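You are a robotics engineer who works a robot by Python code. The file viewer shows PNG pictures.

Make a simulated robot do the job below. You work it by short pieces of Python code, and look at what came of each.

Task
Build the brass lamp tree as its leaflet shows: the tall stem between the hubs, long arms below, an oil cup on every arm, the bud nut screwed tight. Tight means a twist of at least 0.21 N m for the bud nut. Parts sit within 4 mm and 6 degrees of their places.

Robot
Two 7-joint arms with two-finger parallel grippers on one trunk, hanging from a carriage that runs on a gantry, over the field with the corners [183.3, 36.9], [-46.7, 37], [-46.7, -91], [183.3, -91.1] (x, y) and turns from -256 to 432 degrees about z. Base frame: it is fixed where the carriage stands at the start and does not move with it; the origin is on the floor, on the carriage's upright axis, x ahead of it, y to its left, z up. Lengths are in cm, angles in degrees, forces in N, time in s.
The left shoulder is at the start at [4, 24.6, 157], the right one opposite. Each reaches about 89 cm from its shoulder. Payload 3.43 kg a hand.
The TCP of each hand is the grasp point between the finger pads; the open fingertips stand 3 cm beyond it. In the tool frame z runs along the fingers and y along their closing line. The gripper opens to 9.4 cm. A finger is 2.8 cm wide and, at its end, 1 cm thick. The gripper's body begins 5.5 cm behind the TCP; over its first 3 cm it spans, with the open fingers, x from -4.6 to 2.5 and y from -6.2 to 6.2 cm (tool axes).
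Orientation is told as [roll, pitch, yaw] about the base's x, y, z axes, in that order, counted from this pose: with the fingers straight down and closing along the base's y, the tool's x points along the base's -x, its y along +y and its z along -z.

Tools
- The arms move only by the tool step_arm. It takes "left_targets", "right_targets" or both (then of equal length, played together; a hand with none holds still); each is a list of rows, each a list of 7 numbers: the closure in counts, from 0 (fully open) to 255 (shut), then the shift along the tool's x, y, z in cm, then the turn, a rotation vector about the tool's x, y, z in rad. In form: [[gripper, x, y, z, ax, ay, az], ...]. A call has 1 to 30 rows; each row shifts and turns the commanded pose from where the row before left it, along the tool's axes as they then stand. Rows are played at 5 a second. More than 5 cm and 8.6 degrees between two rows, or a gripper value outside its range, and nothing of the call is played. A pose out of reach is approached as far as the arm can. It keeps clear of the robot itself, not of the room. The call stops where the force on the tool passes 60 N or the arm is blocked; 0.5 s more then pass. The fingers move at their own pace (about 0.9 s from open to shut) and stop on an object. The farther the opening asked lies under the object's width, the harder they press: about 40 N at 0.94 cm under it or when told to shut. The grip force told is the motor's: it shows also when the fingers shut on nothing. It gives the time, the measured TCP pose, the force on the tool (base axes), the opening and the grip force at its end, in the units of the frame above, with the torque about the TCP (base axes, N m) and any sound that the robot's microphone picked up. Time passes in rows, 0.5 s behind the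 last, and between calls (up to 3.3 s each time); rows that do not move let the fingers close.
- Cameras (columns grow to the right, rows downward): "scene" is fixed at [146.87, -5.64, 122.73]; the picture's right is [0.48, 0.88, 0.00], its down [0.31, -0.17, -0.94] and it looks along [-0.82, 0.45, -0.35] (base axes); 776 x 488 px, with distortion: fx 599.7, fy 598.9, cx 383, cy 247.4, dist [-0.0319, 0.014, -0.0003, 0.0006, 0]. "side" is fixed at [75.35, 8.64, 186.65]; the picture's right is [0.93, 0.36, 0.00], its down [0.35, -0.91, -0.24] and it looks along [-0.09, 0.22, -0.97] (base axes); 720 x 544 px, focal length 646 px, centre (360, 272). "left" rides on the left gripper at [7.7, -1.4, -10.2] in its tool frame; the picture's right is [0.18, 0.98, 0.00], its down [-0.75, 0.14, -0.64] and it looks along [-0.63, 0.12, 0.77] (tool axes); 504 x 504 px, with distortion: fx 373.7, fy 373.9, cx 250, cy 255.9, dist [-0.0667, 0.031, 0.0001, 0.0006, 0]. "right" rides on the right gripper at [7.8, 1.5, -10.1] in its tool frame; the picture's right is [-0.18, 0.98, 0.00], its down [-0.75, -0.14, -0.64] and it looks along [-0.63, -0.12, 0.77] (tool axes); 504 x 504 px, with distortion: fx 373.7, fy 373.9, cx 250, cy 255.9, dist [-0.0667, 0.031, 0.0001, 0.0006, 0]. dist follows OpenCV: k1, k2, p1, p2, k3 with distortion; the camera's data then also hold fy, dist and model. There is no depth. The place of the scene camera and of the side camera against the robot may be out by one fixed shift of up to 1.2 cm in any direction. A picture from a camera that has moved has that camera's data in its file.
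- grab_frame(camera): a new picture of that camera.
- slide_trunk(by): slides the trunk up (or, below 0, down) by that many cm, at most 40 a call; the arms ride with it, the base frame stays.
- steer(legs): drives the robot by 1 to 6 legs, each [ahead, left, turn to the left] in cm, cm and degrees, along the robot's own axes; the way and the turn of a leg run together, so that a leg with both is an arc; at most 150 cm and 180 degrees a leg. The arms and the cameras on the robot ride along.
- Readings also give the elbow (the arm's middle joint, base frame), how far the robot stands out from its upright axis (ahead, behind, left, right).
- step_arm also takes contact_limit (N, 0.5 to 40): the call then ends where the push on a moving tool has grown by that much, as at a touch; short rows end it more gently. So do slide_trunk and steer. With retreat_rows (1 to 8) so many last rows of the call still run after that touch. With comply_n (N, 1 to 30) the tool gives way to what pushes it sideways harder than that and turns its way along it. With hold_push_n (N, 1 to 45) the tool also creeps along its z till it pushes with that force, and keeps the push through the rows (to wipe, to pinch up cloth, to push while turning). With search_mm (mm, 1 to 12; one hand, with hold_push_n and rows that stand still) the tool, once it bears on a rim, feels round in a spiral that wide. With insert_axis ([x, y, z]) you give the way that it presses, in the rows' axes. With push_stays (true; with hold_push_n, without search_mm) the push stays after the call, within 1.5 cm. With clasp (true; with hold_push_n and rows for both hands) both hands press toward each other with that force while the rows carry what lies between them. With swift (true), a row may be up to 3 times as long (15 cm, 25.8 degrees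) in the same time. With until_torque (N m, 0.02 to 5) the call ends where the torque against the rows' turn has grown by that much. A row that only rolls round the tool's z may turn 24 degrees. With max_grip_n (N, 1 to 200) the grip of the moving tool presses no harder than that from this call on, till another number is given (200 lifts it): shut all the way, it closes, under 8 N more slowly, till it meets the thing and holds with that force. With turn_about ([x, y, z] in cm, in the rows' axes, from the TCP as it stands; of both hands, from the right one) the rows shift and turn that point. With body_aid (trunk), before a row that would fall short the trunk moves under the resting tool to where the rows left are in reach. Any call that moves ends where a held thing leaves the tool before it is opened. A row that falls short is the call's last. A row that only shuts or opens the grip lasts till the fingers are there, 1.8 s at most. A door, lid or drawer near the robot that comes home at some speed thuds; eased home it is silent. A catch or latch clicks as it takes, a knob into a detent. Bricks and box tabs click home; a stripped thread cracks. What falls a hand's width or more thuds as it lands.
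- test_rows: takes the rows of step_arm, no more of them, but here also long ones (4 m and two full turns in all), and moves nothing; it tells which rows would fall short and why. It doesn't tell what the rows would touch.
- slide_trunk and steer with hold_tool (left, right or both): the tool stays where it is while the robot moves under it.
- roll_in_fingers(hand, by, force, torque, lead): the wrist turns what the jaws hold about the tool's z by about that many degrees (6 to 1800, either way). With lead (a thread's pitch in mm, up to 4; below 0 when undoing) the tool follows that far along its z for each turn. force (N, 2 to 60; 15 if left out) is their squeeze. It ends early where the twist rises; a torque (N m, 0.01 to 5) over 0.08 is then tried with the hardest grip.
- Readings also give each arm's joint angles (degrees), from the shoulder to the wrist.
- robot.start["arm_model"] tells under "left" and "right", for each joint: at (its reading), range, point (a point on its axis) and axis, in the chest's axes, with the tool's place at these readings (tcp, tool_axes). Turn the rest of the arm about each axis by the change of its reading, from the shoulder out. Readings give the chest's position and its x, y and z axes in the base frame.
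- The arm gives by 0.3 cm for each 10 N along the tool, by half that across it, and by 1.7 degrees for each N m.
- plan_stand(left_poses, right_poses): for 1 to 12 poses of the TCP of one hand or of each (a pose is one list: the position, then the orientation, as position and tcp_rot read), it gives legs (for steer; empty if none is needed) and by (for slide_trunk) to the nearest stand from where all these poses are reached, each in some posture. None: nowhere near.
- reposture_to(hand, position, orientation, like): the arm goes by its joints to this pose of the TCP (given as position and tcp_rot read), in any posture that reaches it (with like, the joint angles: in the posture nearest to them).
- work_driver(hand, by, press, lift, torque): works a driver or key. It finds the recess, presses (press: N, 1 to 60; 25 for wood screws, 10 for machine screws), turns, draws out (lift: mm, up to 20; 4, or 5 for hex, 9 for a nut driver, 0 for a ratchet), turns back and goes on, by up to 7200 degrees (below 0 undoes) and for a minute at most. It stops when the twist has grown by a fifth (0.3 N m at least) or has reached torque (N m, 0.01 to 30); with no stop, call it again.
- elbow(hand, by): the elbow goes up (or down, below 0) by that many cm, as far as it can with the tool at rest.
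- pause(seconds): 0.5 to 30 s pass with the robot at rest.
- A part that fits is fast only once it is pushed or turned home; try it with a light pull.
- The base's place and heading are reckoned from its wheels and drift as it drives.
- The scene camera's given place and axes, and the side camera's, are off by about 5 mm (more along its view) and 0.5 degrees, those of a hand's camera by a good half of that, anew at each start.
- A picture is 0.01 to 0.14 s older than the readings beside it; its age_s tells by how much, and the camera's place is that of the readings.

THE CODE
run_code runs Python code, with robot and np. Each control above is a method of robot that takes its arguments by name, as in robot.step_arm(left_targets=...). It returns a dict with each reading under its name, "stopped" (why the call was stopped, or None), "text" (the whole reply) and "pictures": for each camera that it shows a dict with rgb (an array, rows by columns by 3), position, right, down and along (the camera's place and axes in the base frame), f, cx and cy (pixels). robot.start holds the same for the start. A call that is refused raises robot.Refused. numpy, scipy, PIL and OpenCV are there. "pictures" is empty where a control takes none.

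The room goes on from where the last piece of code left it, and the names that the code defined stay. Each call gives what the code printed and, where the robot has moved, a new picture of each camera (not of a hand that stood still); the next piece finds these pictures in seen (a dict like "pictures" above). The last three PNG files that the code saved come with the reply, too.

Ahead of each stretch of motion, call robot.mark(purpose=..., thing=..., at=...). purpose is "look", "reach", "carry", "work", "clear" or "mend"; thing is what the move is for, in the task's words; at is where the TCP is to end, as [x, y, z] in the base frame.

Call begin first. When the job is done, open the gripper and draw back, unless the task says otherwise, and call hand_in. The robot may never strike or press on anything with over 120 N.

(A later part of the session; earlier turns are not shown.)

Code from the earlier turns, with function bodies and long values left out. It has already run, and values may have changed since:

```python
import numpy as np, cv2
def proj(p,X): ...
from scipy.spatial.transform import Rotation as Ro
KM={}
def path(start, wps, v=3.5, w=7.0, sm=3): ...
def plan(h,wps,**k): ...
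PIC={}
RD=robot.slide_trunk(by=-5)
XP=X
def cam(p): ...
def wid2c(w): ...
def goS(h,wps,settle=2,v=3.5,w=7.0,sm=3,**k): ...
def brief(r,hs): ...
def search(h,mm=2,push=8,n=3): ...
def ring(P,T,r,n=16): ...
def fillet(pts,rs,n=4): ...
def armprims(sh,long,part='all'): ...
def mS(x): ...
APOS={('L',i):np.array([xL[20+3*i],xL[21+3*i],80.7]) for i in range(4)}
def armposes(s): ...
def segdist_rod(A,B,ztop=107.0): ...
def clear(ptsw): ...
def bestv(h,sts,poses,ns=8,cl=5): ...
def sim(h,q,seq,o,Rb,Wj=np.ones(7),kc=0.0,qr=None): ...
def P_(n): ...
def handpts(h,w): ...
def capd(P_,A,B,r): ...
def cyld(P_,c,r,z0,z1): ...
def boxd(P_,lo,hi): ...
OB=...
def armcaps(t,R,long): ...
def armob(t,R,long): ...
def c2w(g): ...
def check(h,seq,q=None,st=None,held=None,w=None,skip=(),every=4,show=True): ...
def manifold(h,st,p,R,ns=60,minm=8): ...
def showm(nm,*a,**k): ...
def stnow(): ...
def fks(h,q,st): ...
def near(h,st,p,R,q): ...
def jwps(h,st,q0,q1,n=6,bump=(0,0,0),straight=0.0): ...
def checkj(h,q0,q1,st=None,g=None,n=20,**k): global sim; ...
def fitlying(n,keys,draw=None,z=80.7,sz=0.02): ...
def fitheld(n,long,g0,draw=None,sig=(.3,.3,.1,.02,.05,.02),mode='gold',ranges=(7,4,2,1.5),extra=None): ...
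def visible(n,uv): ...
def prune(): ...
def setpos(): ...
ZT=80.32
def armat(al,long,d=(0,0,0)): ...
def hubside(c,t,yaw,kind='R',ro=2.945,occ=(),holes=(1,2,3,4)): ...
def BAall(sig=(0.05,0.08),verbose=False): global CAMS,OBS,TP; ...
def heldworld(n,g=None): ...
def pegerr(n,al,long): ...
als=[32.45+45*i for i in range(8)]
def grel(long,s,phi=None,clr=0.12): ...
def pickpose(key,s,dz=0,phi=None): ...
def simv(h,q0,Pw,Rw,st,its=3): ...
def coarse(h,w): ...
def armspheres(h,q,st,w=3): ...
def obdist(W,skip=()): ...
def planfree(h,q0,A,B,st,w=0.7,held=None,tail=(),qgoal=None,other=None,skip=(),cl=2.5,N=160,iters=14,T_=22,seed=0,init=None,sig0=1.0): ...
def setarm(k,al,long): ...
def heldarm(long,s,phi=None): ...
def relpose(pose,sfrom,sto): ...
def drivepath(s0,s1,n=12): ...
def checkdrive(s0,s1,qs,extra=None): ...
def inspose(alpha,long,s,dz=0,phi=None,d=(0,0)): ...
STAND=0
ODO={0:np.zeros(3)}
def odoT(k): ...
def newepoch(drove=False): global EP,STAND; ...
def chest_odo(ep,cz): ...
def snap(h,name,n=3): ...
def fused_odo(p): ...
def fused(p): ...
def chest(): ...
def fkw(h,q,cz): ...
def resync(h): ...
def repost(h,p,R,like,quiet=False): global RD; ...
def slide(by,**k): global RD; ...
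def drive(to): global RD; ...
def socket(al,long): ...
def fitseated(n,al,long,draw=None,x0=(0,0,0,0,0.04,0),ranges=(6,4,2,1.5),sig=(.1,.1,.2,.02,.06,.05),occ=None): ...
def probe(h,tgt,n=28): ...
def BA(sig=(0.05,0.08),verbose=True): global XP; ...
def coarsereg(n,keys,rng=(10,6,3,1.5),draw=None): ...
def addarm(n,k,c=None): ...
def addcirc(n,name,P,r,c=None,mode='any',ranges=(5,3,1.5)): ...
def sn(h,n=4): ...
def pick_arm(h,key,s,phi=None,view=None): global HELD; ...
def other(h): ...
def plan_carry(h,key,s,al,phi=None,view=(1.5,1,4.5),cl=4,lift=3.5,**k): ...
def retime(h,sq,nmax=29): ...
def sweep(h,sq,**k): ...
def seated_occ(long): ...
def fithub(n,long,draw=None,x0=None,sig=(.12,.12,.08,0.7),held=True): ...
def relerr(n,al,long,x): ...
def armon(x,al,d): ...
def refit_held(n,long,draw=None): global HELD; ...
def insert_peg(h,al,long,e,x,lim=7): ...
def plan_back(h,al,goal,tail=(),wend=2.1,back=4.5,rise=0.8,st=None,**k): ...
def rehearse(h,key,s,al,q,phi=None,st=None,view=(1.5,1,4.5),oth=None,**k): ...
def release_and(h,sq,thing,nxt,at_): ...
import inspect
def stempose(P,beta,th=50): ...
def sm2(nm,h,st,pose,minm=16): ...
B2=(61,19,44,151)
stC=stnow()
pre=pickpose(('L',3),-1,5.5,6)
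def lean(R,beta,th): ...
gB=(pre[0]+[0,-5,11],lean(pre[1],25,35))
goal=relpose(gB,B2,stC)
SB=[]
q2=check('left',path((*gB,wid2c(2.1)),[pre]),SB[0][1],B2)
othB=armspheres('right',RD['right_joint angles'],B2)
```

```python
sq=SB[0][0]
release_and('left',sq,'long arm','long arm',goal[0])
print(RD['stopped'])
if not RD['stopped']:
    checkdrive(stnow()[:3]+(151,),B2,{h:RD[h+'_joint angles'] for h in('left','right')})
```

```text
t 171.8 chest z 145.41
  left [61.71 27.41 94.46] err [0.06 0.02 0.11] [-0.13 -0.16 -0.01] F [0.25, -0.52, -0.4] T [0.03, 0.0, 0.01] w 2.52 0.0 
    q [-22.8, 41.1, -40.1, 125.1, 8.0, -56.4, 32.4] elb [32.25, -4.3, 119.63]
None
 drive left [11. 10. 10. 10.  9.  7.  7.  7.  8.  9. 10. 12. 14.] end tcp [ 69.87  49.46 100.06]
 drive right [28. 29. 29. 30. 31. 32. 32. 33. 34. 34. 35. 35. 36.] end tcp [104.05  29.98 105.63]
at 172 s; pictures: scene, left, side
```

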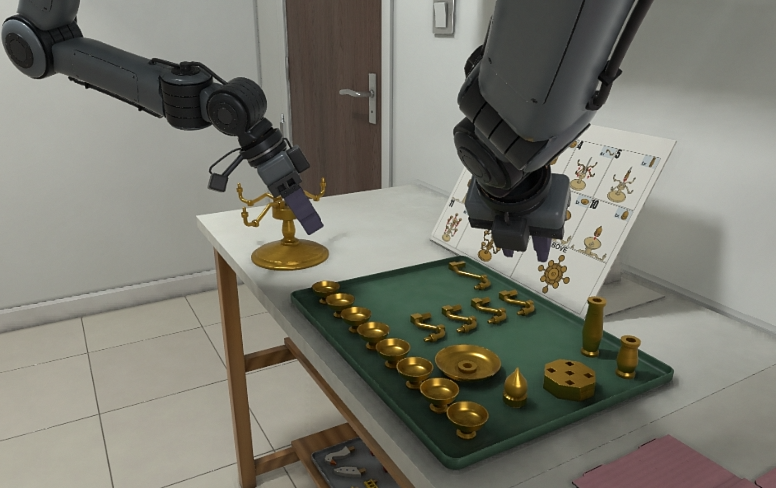

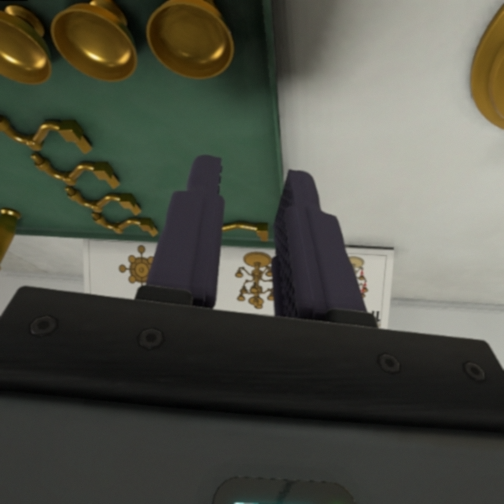

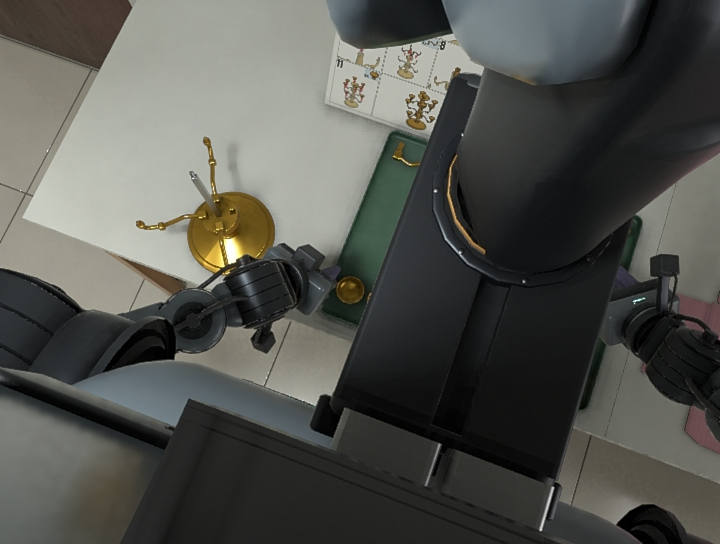

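```python
robot.mark(purpose='reach',thing='long arm',at=pre[0].tolist())
slide(151-RD['chest position'][2]); drive(B2)
print(RD['stopped'])
q2=check('left',plan('left',[pre+(wid2c(2.1),)]))
```

```text
t 173.1 chest z 150.83
  left [ 61.73  27.34 100.03] err [0. 0. 0.] [0. 0. 0.] F [-0.3, 1.1, -0.5] T [0.0, 0.01, -0.01] w 2.52 0.0 
    q [-22.8, 41.3, -40.1, 125.6, 7.8, -56.8, 32.7] elb [32.28, -4.4, 125.05]
  right [ 99.37  38.65 105.64] err [0. 0. 0.] [0. 0. 0.] F [-0.4, -0.1, -0.2] T [0.01, 0.04, 0.05] w 2.8 0.0 
    q [20.9, 70.1, -71.9, 121.2, -1.9, -25.7, -122.4] elb [132.49, 10.02, 137.76]
t 175.7 chest z 150.72
  left [ 69.79  49.51 100.08] err [-0.    0.03  0.02] [0. 0. 0.] F [0.1, -1.0, -0.4] T [0.02, -0.02, 0.01] w 2.52 0.0 
    q [-22.8, 41.3, -40.0, 125.6, 7.8, -56.9, 32.7] elb [26.28, 48.97, 125.12]
  right [103.92  29.95 105.68] err [0. 0. 0.] [0. 0. 0.] F [0.0, -0.4, -0.5] T [0.03, 0.0, -0.02] w 2.8 0.0 
    q [20.9, 70.2, -71.9, 121.2, -1.9, -25.7, -122.4] elb [106.63, -13.8, 137.77]
stand [ 60.88  19.09  43.91 150.76]
None
 rows 7 min margin 20 (j4 row 0) max err 0.00 end q [ -8.   8.  -7.  89. -59. -83.  50.] elbow [ 43.  42. 117.] max dq 20
   near:
at 176 s; pictures: scene, right, left, side
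```

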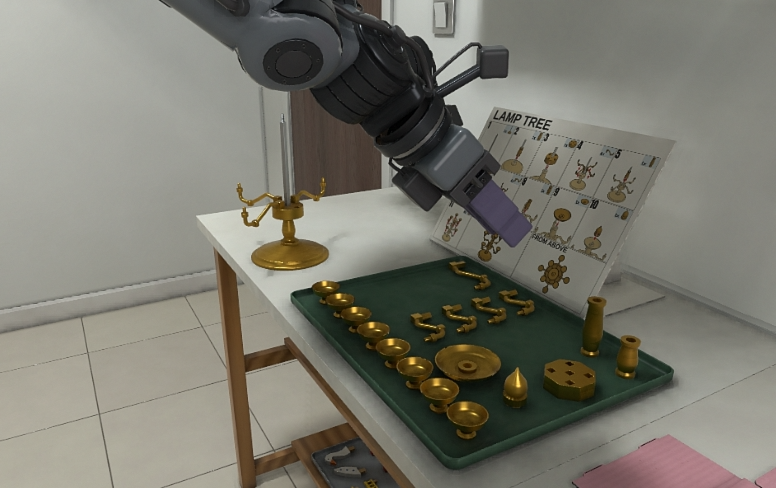

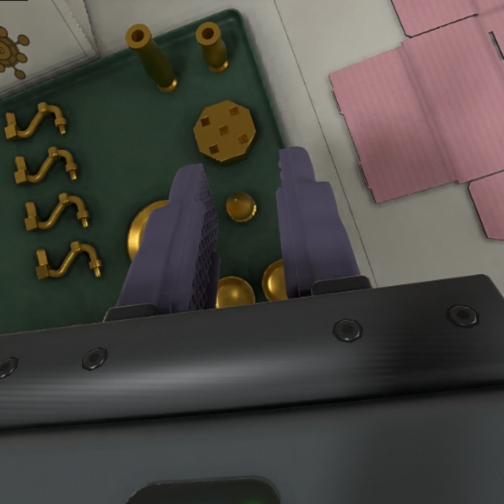

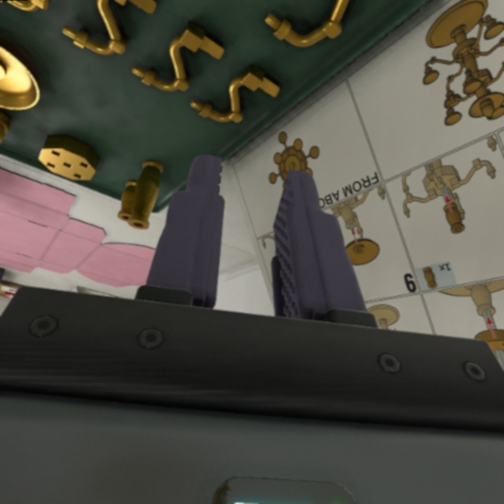

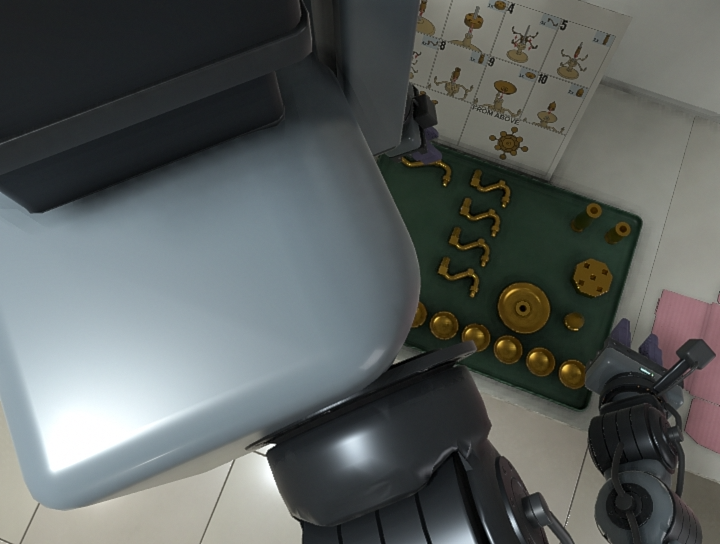

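```python
nl=sn('left'); nr=sn('right'); print(STAND,ODO)
```

```text
2 {0: array([0., 0., 0.]), 1: array([0.06, 0.02, 0.  ]), 2: array([0.06, 0.02, 0.  ])}
at 176 s; pictures: none, as the robot has not moved
```

```python
Sk=[('S',i) for i in range(4)]
cl_=coarsereg(nl,Sk[1:],draw='a.png'); cr_=coarsereg(nr,Sk,draw='b.png')
for k in Sk: addarm(nl,k,cl_); addarm(nr,k,cr_)
addarm(nl,('L',3),cl_)
print(addcirc(nr,'stemT',XP['stemT'],0.61,cr_,'dark'),addcirc(nr,'stem2',XP['stem2'],0.61,cr_,'dark'))
BAall(); print(ODO); print({k:XP[k].round(2) for k in('stemT','stem2','hubO','S0b','S3b','L3b')})
```

```text
fit n 596 rms 0.36 x [-0.015, -0.165, -0.149, 0.004, 0.001, 0.002] sd [0.051, 0.085, 0.055, 0.002, 0.002, 0.002]
fit n 642 rms 0.27 x [0.208, 0.109, 0.045, -0.003, 0.004, 0.002] sd [0.09, 0.087, 0.093, 0.002, 0.002, 0.001]
[98.4  53.44 88.24] [104.41  53.4   85.25]
cost 84/800 heR [-0.51 -0.03 -0.1 ] [ 0.01  0.14 -0.16] heL [ 0.07  0.04 -0.18] [-0.24 -0.16  0.14] sd [0.04 0.03 0.05] [0.09 0.1  0.08] fing [1.38 2.95] odo [ 0.05  0.02 -0.   -0.01 -0.04  0.07] [0.04 0.04 0.07 0.06 0.07 0.1 ]
{0: array([0., 0., 0.]), 1: array([ 0.05,  0.02, -0.  ]), 2: array([-0.01, -0.04,  0.07])}
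{'stemT': array([98.34, 53.37, 88.36]), 'stem2': array([104.34,  53.35,  85.37]), 'hubO': array([102.79,  44.84,  82.35]), 'S0b': array([79.35, 37.41, 81.01]), 'S3b': array([79.39, 54.23, 80.97]), 'L3b': array([65.16, 54.27, 81.03])}
at 176 s; pictures: a.png, b.png
```

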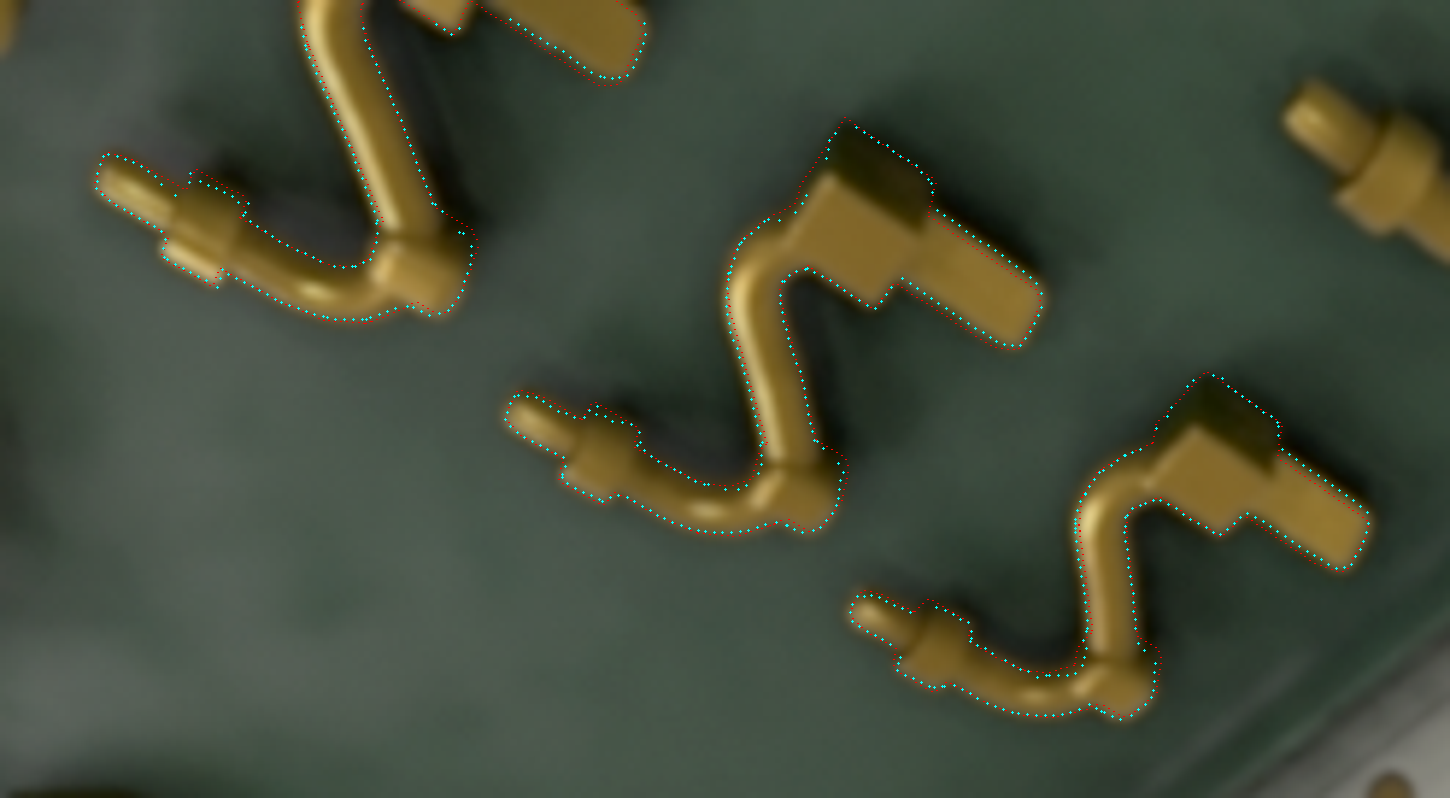

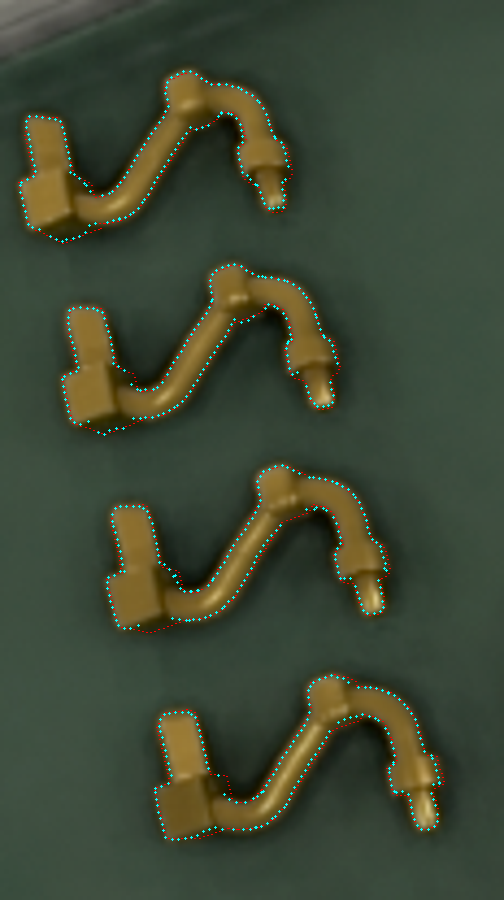

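```python
resync('left'); resync('right')
pre=pickpose(('L',3),-1,5.5,6)
r=goS('left',[pre+(wid2c(2.1),)],v=2.5,w=5); n=sn('left')
x=fitlying(n,[('L',3)],'a.png',z=ZT+0.61); print(APOS['L',3])
```

```text
t 177.9 chest z 150.73
  left [69.74 54.35 89.08] err [-0.05 -0.11  0.  ] [ 0.17 -0.06  0.05] F [0.22, 0.12, 0.2] T [0.01, -0.02, 0.02] w 2.52 0.1 
    q [-9.0, 6.9, -6.8, 90.5, -53.2, -84.2, 44.0] elb [42.67, 40.95, 116.93]
fit n 310 rms 0.35 x [65.096, 54.871, 0.277, 80.971] sd [0.005, 0.006, 0.078, 0.016]
[65.13 54.96 80.93]
at 178 s; pictures: scene, left, side, a.png
```

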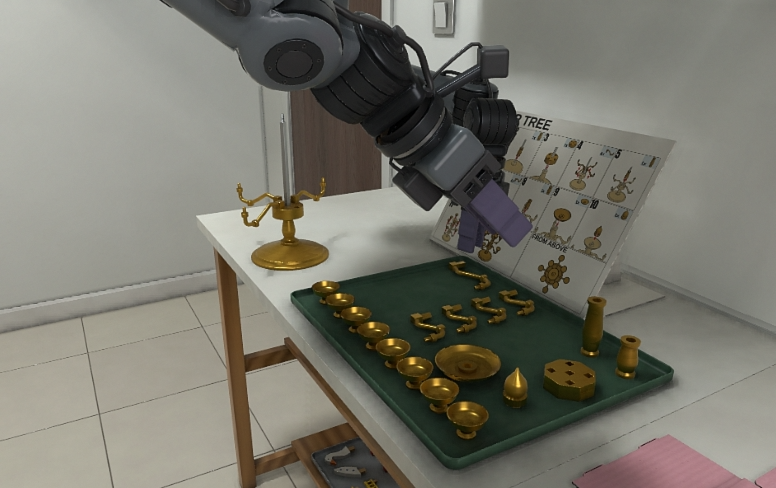

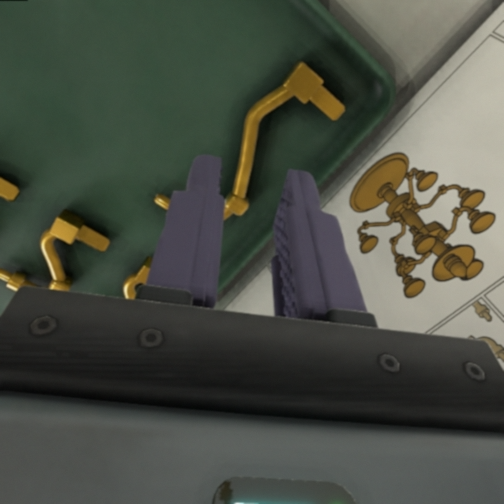

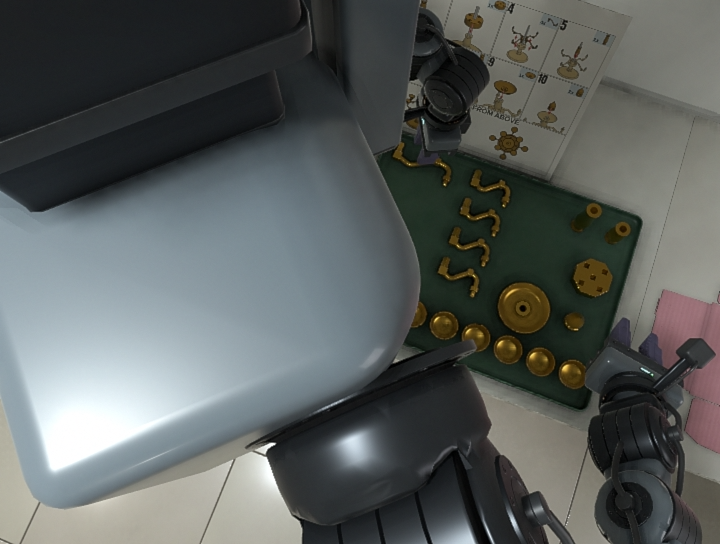

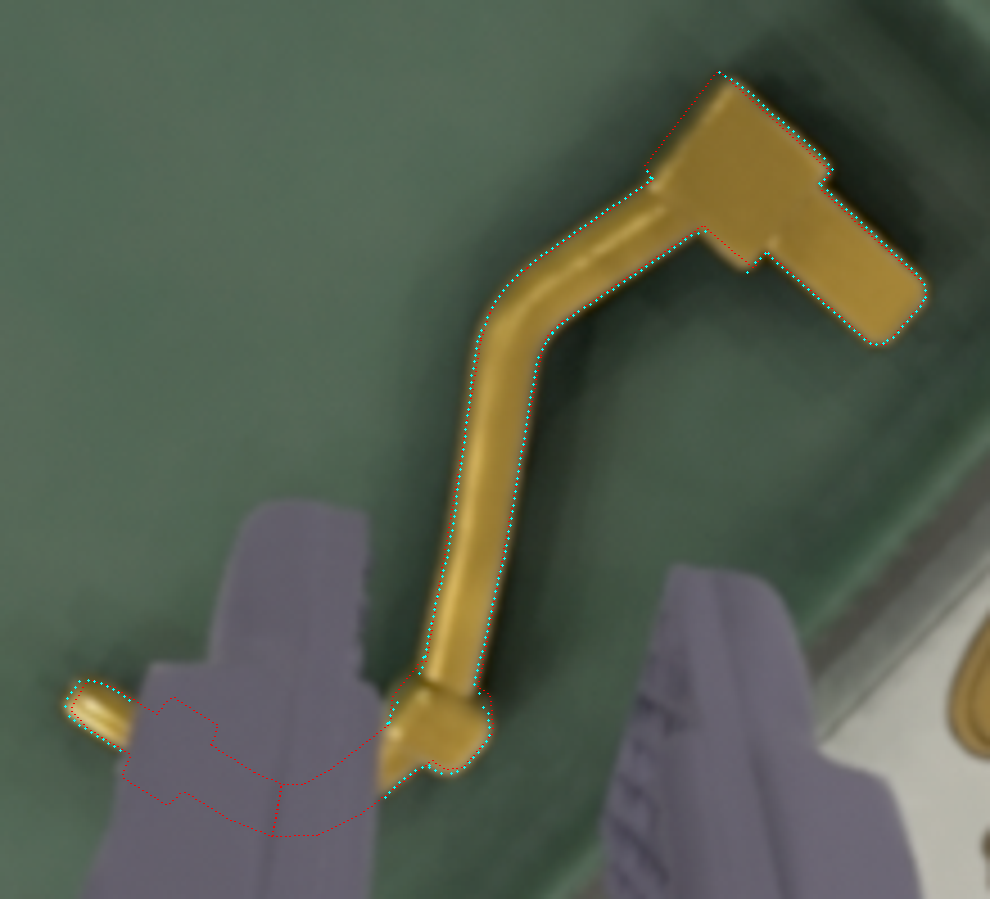

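```python
pick_arm('left',('L',3),-1,6,view=n)
al=als[0]
SQ=[plan_carry('left',('L',3),-1,al,6,view=(1.2,0.8,5.5),qgoal=np.array([14,44,-109,62,-10,77,108]),seed=sd,iters=20,T_=28,sig0=.8) for sd in(0,1)]
```

```text
fit n 310 rms 0.35 x [65.096, 54.871, 0.277, 80.971] sd [0.005, 0.006, 0.078, 0.016]
t 181.2 chest z 150.72
  left [69.77 54.37 83.64] err [ 0.01 -0.01  0.07] [-0.05 -0.15  0.07] F [0.06, 0.16, -0.4] T [-0.01, -0.02, 0.01] w 2.16 0.0 
    q [-4.5, 13.5, -18.5, 79.6, -42.4, -72.5, 43.4] elb [42.08, 45.05, 117.41]
t 182.1 chest z 150.72
  left [69.77 54.36 83.53] err [ 0.   -0.01 -0.1 ] [-0.02 -0.01  0.03] F [-0.39, 0.27, 0.51] T [0.01, 0.0, -0.02] w 0.59 39.5 
    q [-4.4, 13.6, -18.8, 79.3, -42.2, -72.3, 43.4] elb [42.19, 44.98, 117.45]
fit n 400 rms 0.38 x [-0.002, 0.034, 0.066, 0.001] sd [0.004, 0.004, 0.011, 0.001]
fit n 339 rms 0.39 x [0.049, 0.007, 0.028, 0.001] sd [0.004, 0.005, 0.008, 0.001]
[3.63 2.62 3.1 ] [0. 0. 0.]
[3.62 2.64 3.03] [-0.    0.08  0.  ]
[3.59 2.62 3.  ] [-0.    0.16  0.  ]
 plan cost 42.6 clear 2.3 margin 27 [[71, 49, 90], [69, 45, 92], [65, 44, 93], [61, 44, 94], [59, 42, 96], [55, 40, 97], [50, 38, 96]]
 rows 27 min margin 27 (j4 row 10) max err 0.00 end q [  19.   55. -104.   77.  -26.   71.  100.] elbow [ 33.  63. 130.] max dq 19
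   near: held-tray 0.3@0, fing-tray 0.5@0, held-table 0.6@0, fing-table 0.8@0, held-rod 2.3@24, held-leaf 2.9@0, held-hubR 3.5@24, body-A122 3.6@24, fing-leaf 3.7@0
 rows 8 min margin 38 (j6 row 7) max err 0.00 end q [  15.   44. -106.   61.  -23.   77.   99.] elbow [ 36.  59. 125.] max dq 3
   near: held-hubR -1.4@7, held-stem1 0.7@7, held-rod 1.0@5, cam-A122 1.4@7, fing-hubR 1.8@7, held-A302 1.9@7, held-A122 1.9@7, body-A122 2.4@4, held-A212 3.2@7
every row is in reach
 plan cost 42.4 clear 2.3 margin 27 [[70, 47, 90], [69, 42, 92], [66, 42, 93], [63, 42, 94], [60, 41, 95], [56, 39, 95], [50, 38, 96]]
 rows 27 min margin 27 (j4 row 10) max err 0.00 end q [  18.   55. -103.   77.  -27.   71.   99.] elbow [ 33.  62. 129.] max dq 17
   near: held-tray 0.3@0, fing-tray 0.5@0, held-table 0.6@0, fing-table 0.8@0, held-rod 2.3@24, held-leaf 2.9@0, held-hubR 3.4@23, body-A122 3.6@24, fing-leaf 3.7@0
 rows 8 min margin 38 (j6 row 7) max err 0.00 end q [  15.   44. -106.   61.  -24.   77.   98.] elbow [ 36.  59. 125.] max dq 3
   near: held-hubR -1.4@7, held-stem1 0.7@7, held-rod 1.0@5, cam-A122 1.4@7, fing-hubR 1.8@7, held-A302 1.9@7, held-A122 1.9@7, body-A122 2.4@4, held-A212 3.2@7
every row is in reach
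at 182 s; pictures: scene, left, side, a.png
```

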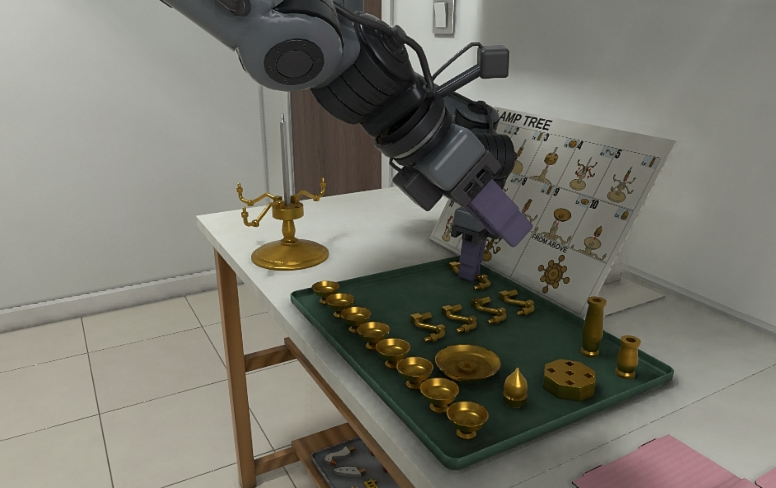

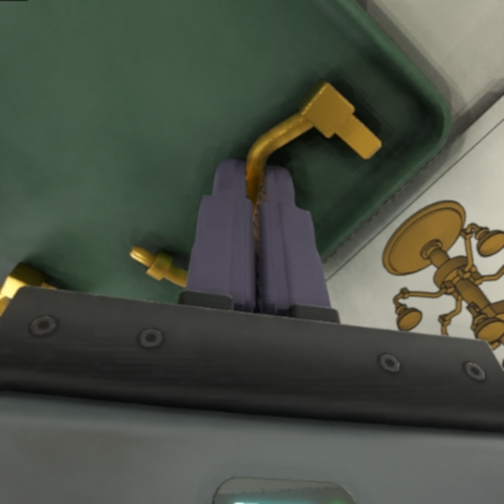

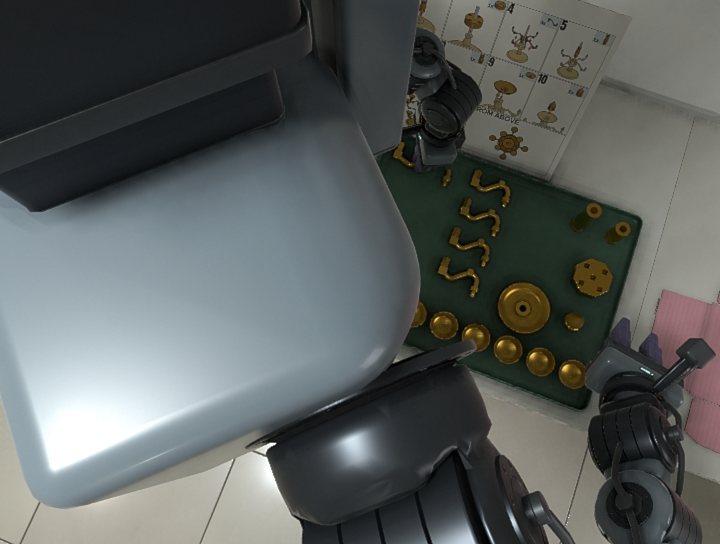

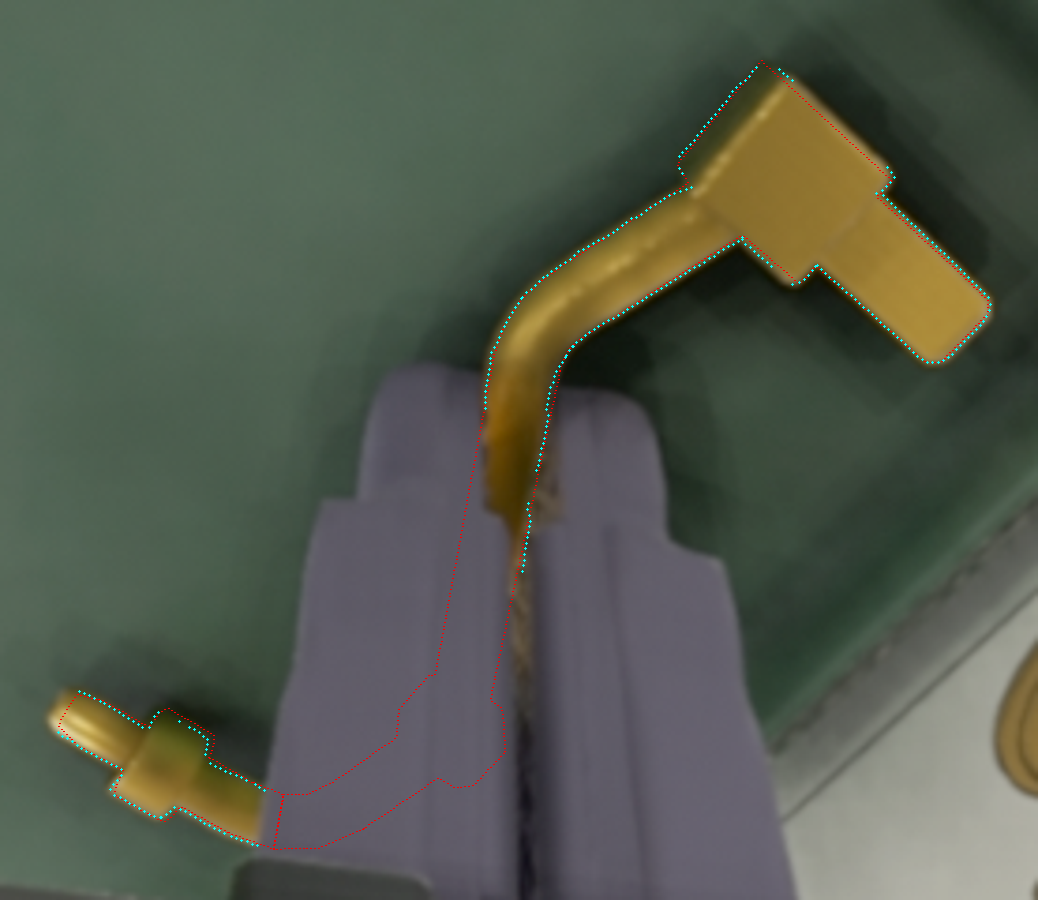

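```python
robot.mark(purpose='carry',thing='long arm',at=armat(al,True)[0].tolist())
r=sweep('left',SQ[1]); n=sn('left')
if not r['stopped']:
    refit_held(n,True); x=fithub(n,True,'a.png'); print(relerr(n,al,True,x))
```

```text
t 185.5 chest z 150.71 
  ! the left upper arm leant on something, up to 17 N 
  ! stops so far: 1 
  ! stopped in row 15 (left hand): the arm was blocked (upper arm on something outside); the commanded pose is now the measured one
  left [63.84 42.   93.56] err [0. 0. 0.] [0. 0. 0.] F [-0.2, 0.2, 0.1] T [0.0, 0.02, -0.02] w 0.59 40.4 
    q [10.9, 60.7, -88.7, 113.4, 3.9, -15.8, 87.6] elb [30.22, 62.55, 131.75]
at 185 s; pictures: scene, left, side
```

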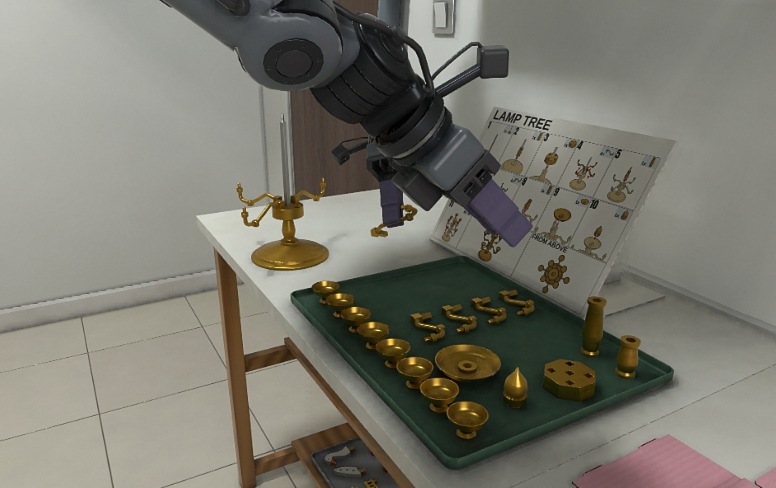

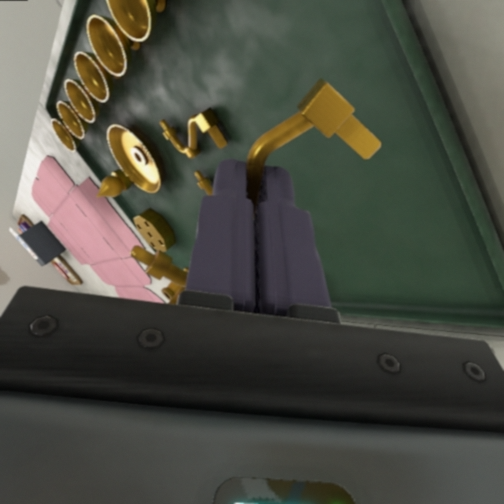

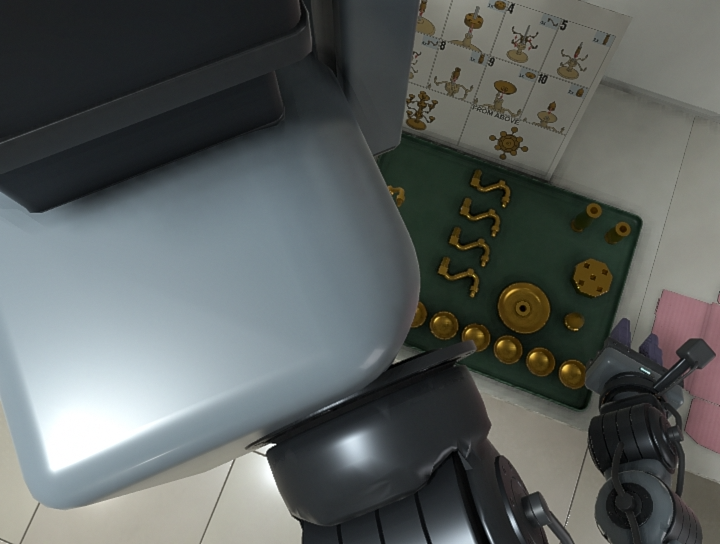

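```python
print(r['text'])
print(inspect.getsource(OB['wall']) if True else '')
pts=np.array([[30,68,135],[35,62,143],[28,68,128]])
for k in PIC:
    try: c=cam(k)
    except Exception as ex: continue
    d=(pts-c['position'])@c['along']
    if (d>5).all():
        uv=proj(c,pts); H_,W_=PIC[k]['rgb'].shape[:2] if 'rgb' in PIC[k] else (504,504)
        ok=(uv[:,0]>-30)&(uv[:,0]<W_+30)&(uv[:,1]>-30)&(uv[:,1]<H_+30)
        if ok.any() and (np.abs((pts-c['position'])@c['right']/d)<1).all() and (np.abs((pts-c['position'])@c['down']/d)<1).all(): print(k,uv.round(0).tolist())
```

```text
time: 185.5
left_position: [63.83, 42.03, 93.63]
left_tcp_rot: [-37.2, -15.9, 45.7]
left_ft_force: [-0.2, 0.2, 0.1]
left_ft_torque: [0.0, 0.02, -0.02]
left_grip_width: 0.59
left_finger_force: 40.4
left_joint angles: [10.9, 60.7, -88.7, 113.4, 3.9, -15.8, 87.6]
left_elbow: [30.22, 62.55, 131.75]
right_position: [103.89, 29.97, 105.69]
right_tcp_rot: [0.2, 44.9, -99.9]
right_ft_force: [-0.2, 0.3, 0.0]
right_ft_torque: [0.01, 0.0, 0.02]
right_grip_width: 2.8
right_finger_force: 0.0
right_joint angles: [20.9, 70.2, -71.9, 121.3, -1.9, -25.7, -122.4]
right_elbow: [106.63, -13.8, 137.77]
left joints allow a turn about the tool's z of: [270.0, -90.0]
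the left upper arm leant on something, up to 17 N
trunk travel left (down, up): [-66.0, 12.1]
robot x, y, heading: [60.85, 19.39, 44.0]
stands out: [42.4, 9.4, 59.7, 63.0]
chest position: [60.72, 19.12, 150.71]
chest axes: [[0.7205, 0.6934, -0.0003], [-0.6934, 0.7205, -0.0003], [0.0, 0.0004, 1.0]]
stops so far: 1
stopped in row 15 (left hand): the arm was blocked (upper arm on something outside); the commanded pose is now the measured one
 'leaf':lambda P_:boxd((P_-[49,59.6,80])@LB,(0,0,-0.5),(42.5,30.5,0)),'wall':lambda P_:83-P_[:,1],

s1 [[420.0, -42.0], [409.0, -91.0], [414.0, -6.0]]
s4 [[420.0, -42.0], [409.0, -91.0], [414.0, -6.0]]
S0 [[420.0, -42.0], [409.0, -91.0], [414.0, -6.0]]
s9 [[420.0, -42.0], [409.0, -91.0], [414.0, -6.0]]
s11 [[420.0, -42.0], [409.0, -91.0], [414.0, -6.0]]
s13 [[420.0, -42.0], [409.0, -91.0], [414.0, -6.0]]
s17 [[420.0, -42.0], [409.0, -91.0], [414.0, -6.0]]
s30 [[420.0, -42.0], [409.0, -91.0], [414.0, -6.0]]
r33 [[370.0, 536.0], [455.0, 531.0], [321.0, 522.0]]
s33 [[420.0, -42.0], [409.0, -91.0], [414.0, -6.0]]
at 185 s; pictures: none, as the robot has not moved
```

```python
from PIL import Image
import cv2
pts=np.array([[x_,y_,z_] for x_ in(10,30,50,80,110) for y_ in(60,80) for z_ in(125,140)],float)
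L=[]
for k in PIC:
    if k[0] not in 'lr': continue
    try: c=cam(k)
    except Exception as ex: continue
    d=(pts-c['position'])@c['along']; u=(pts-c['position'])@c['right']/d; v=(pts-c['position'])@c['down']/d
    ok=(d>5)&(abs(u)<0.67)&(v>-0.68)&(v<0.15)
    if ok.any(): L.append(k); print(k,pts[ok].tolist())
S_=robot.start['pictures']; print(S_.keys())
ims=[S_[k]['rgb'] for k in('left','right') if k in S_]
Image.fromarray(np.hstack(ims)).save('a.png')
Image.fromarray(S_['scene']['rgb']).resize((1552,976),Image.LANCZOS).save('b.png')
Image.fromarray(S_['side']['rgb']).save('c.png')
```

```text
dict_keys(['scene', 'right', 'left', 'side'])
at 185 s; pictures: a.png, b.png, c.png
```

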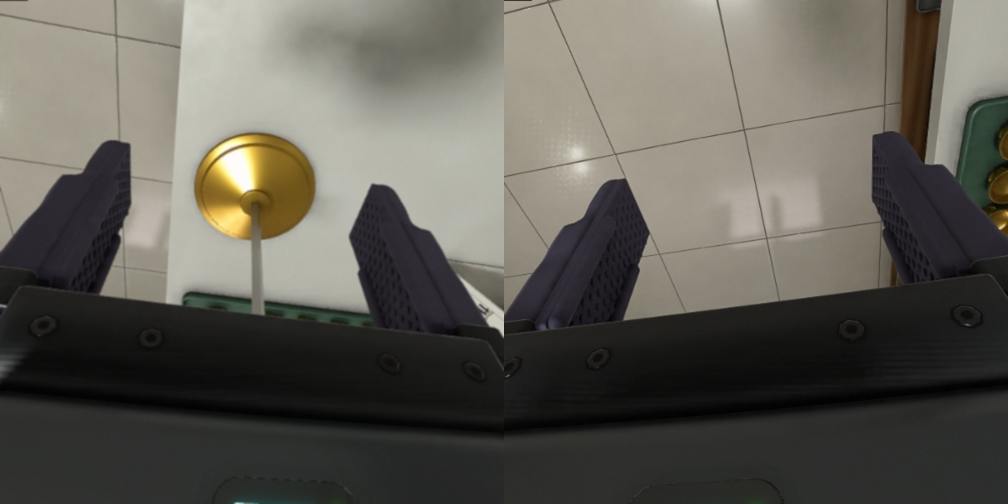

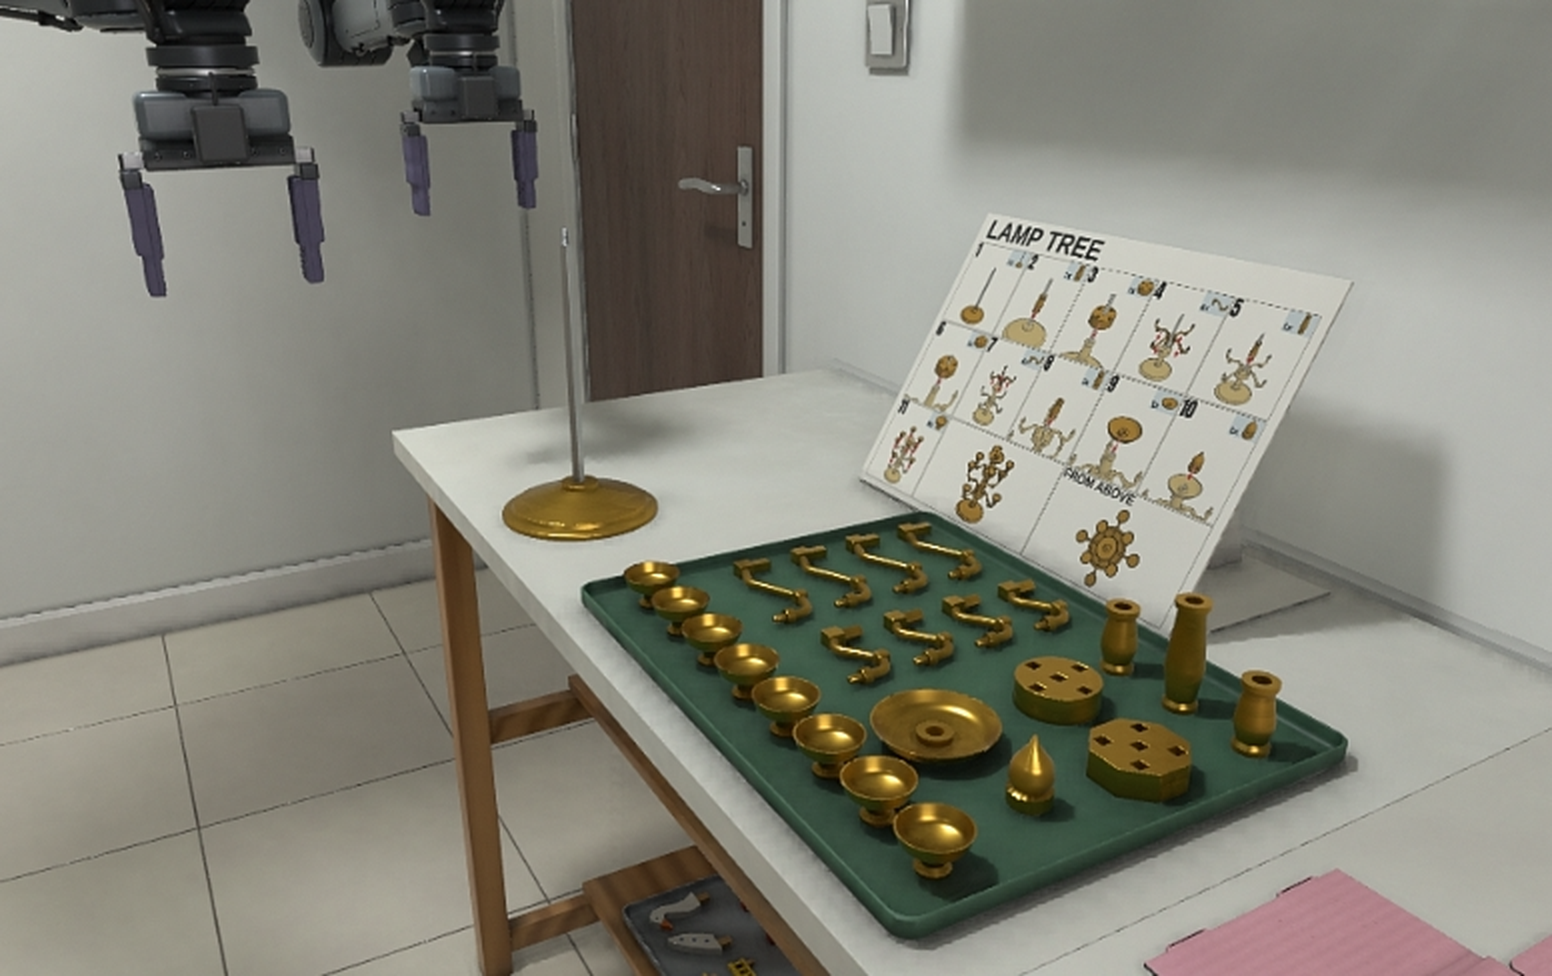

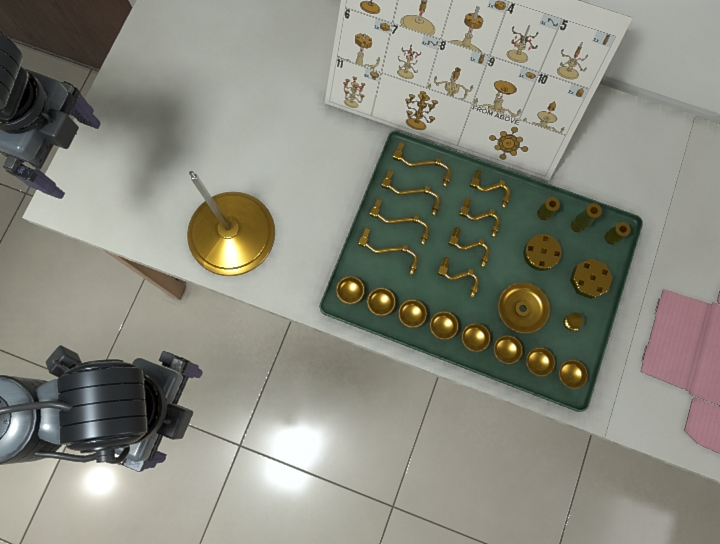

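```python
def shelfd(P_):
    return np.minimum.reduce([boxd(P_,(10,y_,z_),(200,90,230)) for y_,z_ in((68.6,128),(66.5,135.5),(62,140),(57,144.5),(52,158))])
OB['shelf']=shelfd
qc=np.array(RD['left_joint angles']); stn=stnow()
def shcl(h,q,st):
    S=armspheres(h,q,st); return (shelfd(S[:,:3])-S[:,3]).min()
print('contact posture',shcl('left',qc,stn))
o,Rb=chest(); S_=sim('left',[-4.4,13.6,-18.8,79.3,-42.2,-72.3,43.4],SQ[1],o,Rb)
for i,(q,e_,pw) in enumerate(S_): print(i,pw[3].round(1),'%.1f'%shcl('left',q,stn),end=' | ')
print()
for st in [stn,(61,15,44,151),(58,15,44,151),(61,15,44,148),(61,15,40,148),(61,16,44,146),(64,16,46,148),(62,14,44,151),(64,15,44,151),(64,15,44,147)]:
    out=[]
    for dz in(0,4.5):
        q=near('left',st,*inspose(als[0],True,-1,dz,6),[15,44,-106,61,-24,77,98]); rg=KM['left']['rg']
        out.append('%s m%.0f sh %.1f'%(q.round(0).astype(int).tolist(),np.minimum(q-rg[:,0],rg[:,1]-q).min(),shcl('left',q,st)))
    print(np.round(st),out)
```

```text
contact posture -0.8754289364481176
0 [ 42.   44.7 117.4] 7.9 | 1 [ 41.9  44.  117.3] 7.9 | 2 [ 41.   43.2 117.4] 7.9 | 3 [ 39.1  43.4 117.8] 7.9 | 4 [ 37.   46.1 118.8] 7.9 | 5 [ 36.2  50.2 120.1] 7.9 | 6 [ 36.6  54.4 121.8] 6.5 | 7 [ 37.   57.8 123.7] 5.1 | 8 [ 36.   59.5 125.3] 2.9 | 9 [ 34.2  60.3 126.8] 1.9 | 10 [ 32.5  61.  128.4] 1.1 | 11 [ 31.2  61.6 129.9] 0.5 | 12 [ 30.4  62.1 131.1] -0.3 | 13 [ 29.8  62.5 132.1] -1.2 | 14 [ 29.5  62.8 132.7] -1.8 | 15 [ 29.4  63.  133.1] -2.2 | 16 [ 29.5  63.1 133.1] -2.4 | 17 [ 29.7  63.2 133. ] -2.4 | 18 [ 30.   63.2 132.8] -2.2 | 19 [ 30.4  63.2 132.4] -2.0 | 20 [ 30.8  63.1 132. ] -1.6 | 21 [ 31.4  63.  131.4] -1.1 | 22 [ 32.1  62.8 130.5] -0.7 | 23 [ 32.8  62.6 129.9] -0.5 | 24 [ 33.2  62.5 129.5] -0.4 | 25 [ 33.2  62.5 129.5] -0.4 | 26 [ 33.2  62.5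 129.5] -0.4 | 
[ 61.  19.  44. 151.] ['[16, 44, -106, 60, -24, 77, 98] m38 sh 3.4', '[17, 53, -103, 75, -27, 71, 98] m44 sh 0.4']
[ 61  15  44 151] ['[19, 43, -109, 55, -25, 84, 98] m31 sh 6.4', '[21, 52, -107, 70, -28, 77, 98] m38 sh 3.4']
[ 58  15  44 151] ['[20, 42, -107, 56, -26, 82, 100] m33 sh 6.3', '[22, 51, -104, 71, -28, 75, 101] m40 sh 3.4']
[ 61  15  44 148] ['[21, 50, -108, 66, -27, 79, 98] m36 sh 4.6', '[22, 58, -105, 79, -29, 73, 98] m42 sh 2.3']
[ 61  15  40 148] ['[15, 51, -103, 66, -24, 78, 98] m37 sh 3.9', '[15, 60, -100, 80, -26, 73, 99] m42 sh 1.5']
[ 61  16  44 146] ['[20, 53, -106, 73, -28, 75, 98] m40 sh 3.1', '[21, 61, -103, 85, -30, 70, 99] m44 sh 1.0']
[ 64  16  46 148] ['[22, 49, -112, 65, -26, 80, 96] m35 sh 4.3', '[24, 58, -110, 78, -30, 74, 95] m37 sh 2.0']
[ 62  14  44 151] ['[19, 43, -111, 53, -24, 86, 98] m29 sh 7.3', '[22, 53, -109, 69, -27, 79, 98] m36 sh 4.0']
[ 64  15  44 151] ['[17, 44, -111, 53, -23, 86, 97] m29 sh 6.7', '[20, 53, -110, 69, -26, 79, 96] m36 sh 3.4']
[ 64  15  44 147] ['[20, 52, -110, 68, -26, 79, 96] m36 sh 4.2', '[22, 61, -108, 80, -30, 74, 95] m39 sh 2.0']
at 185 s; pictures: none, as the robot has not moved
```

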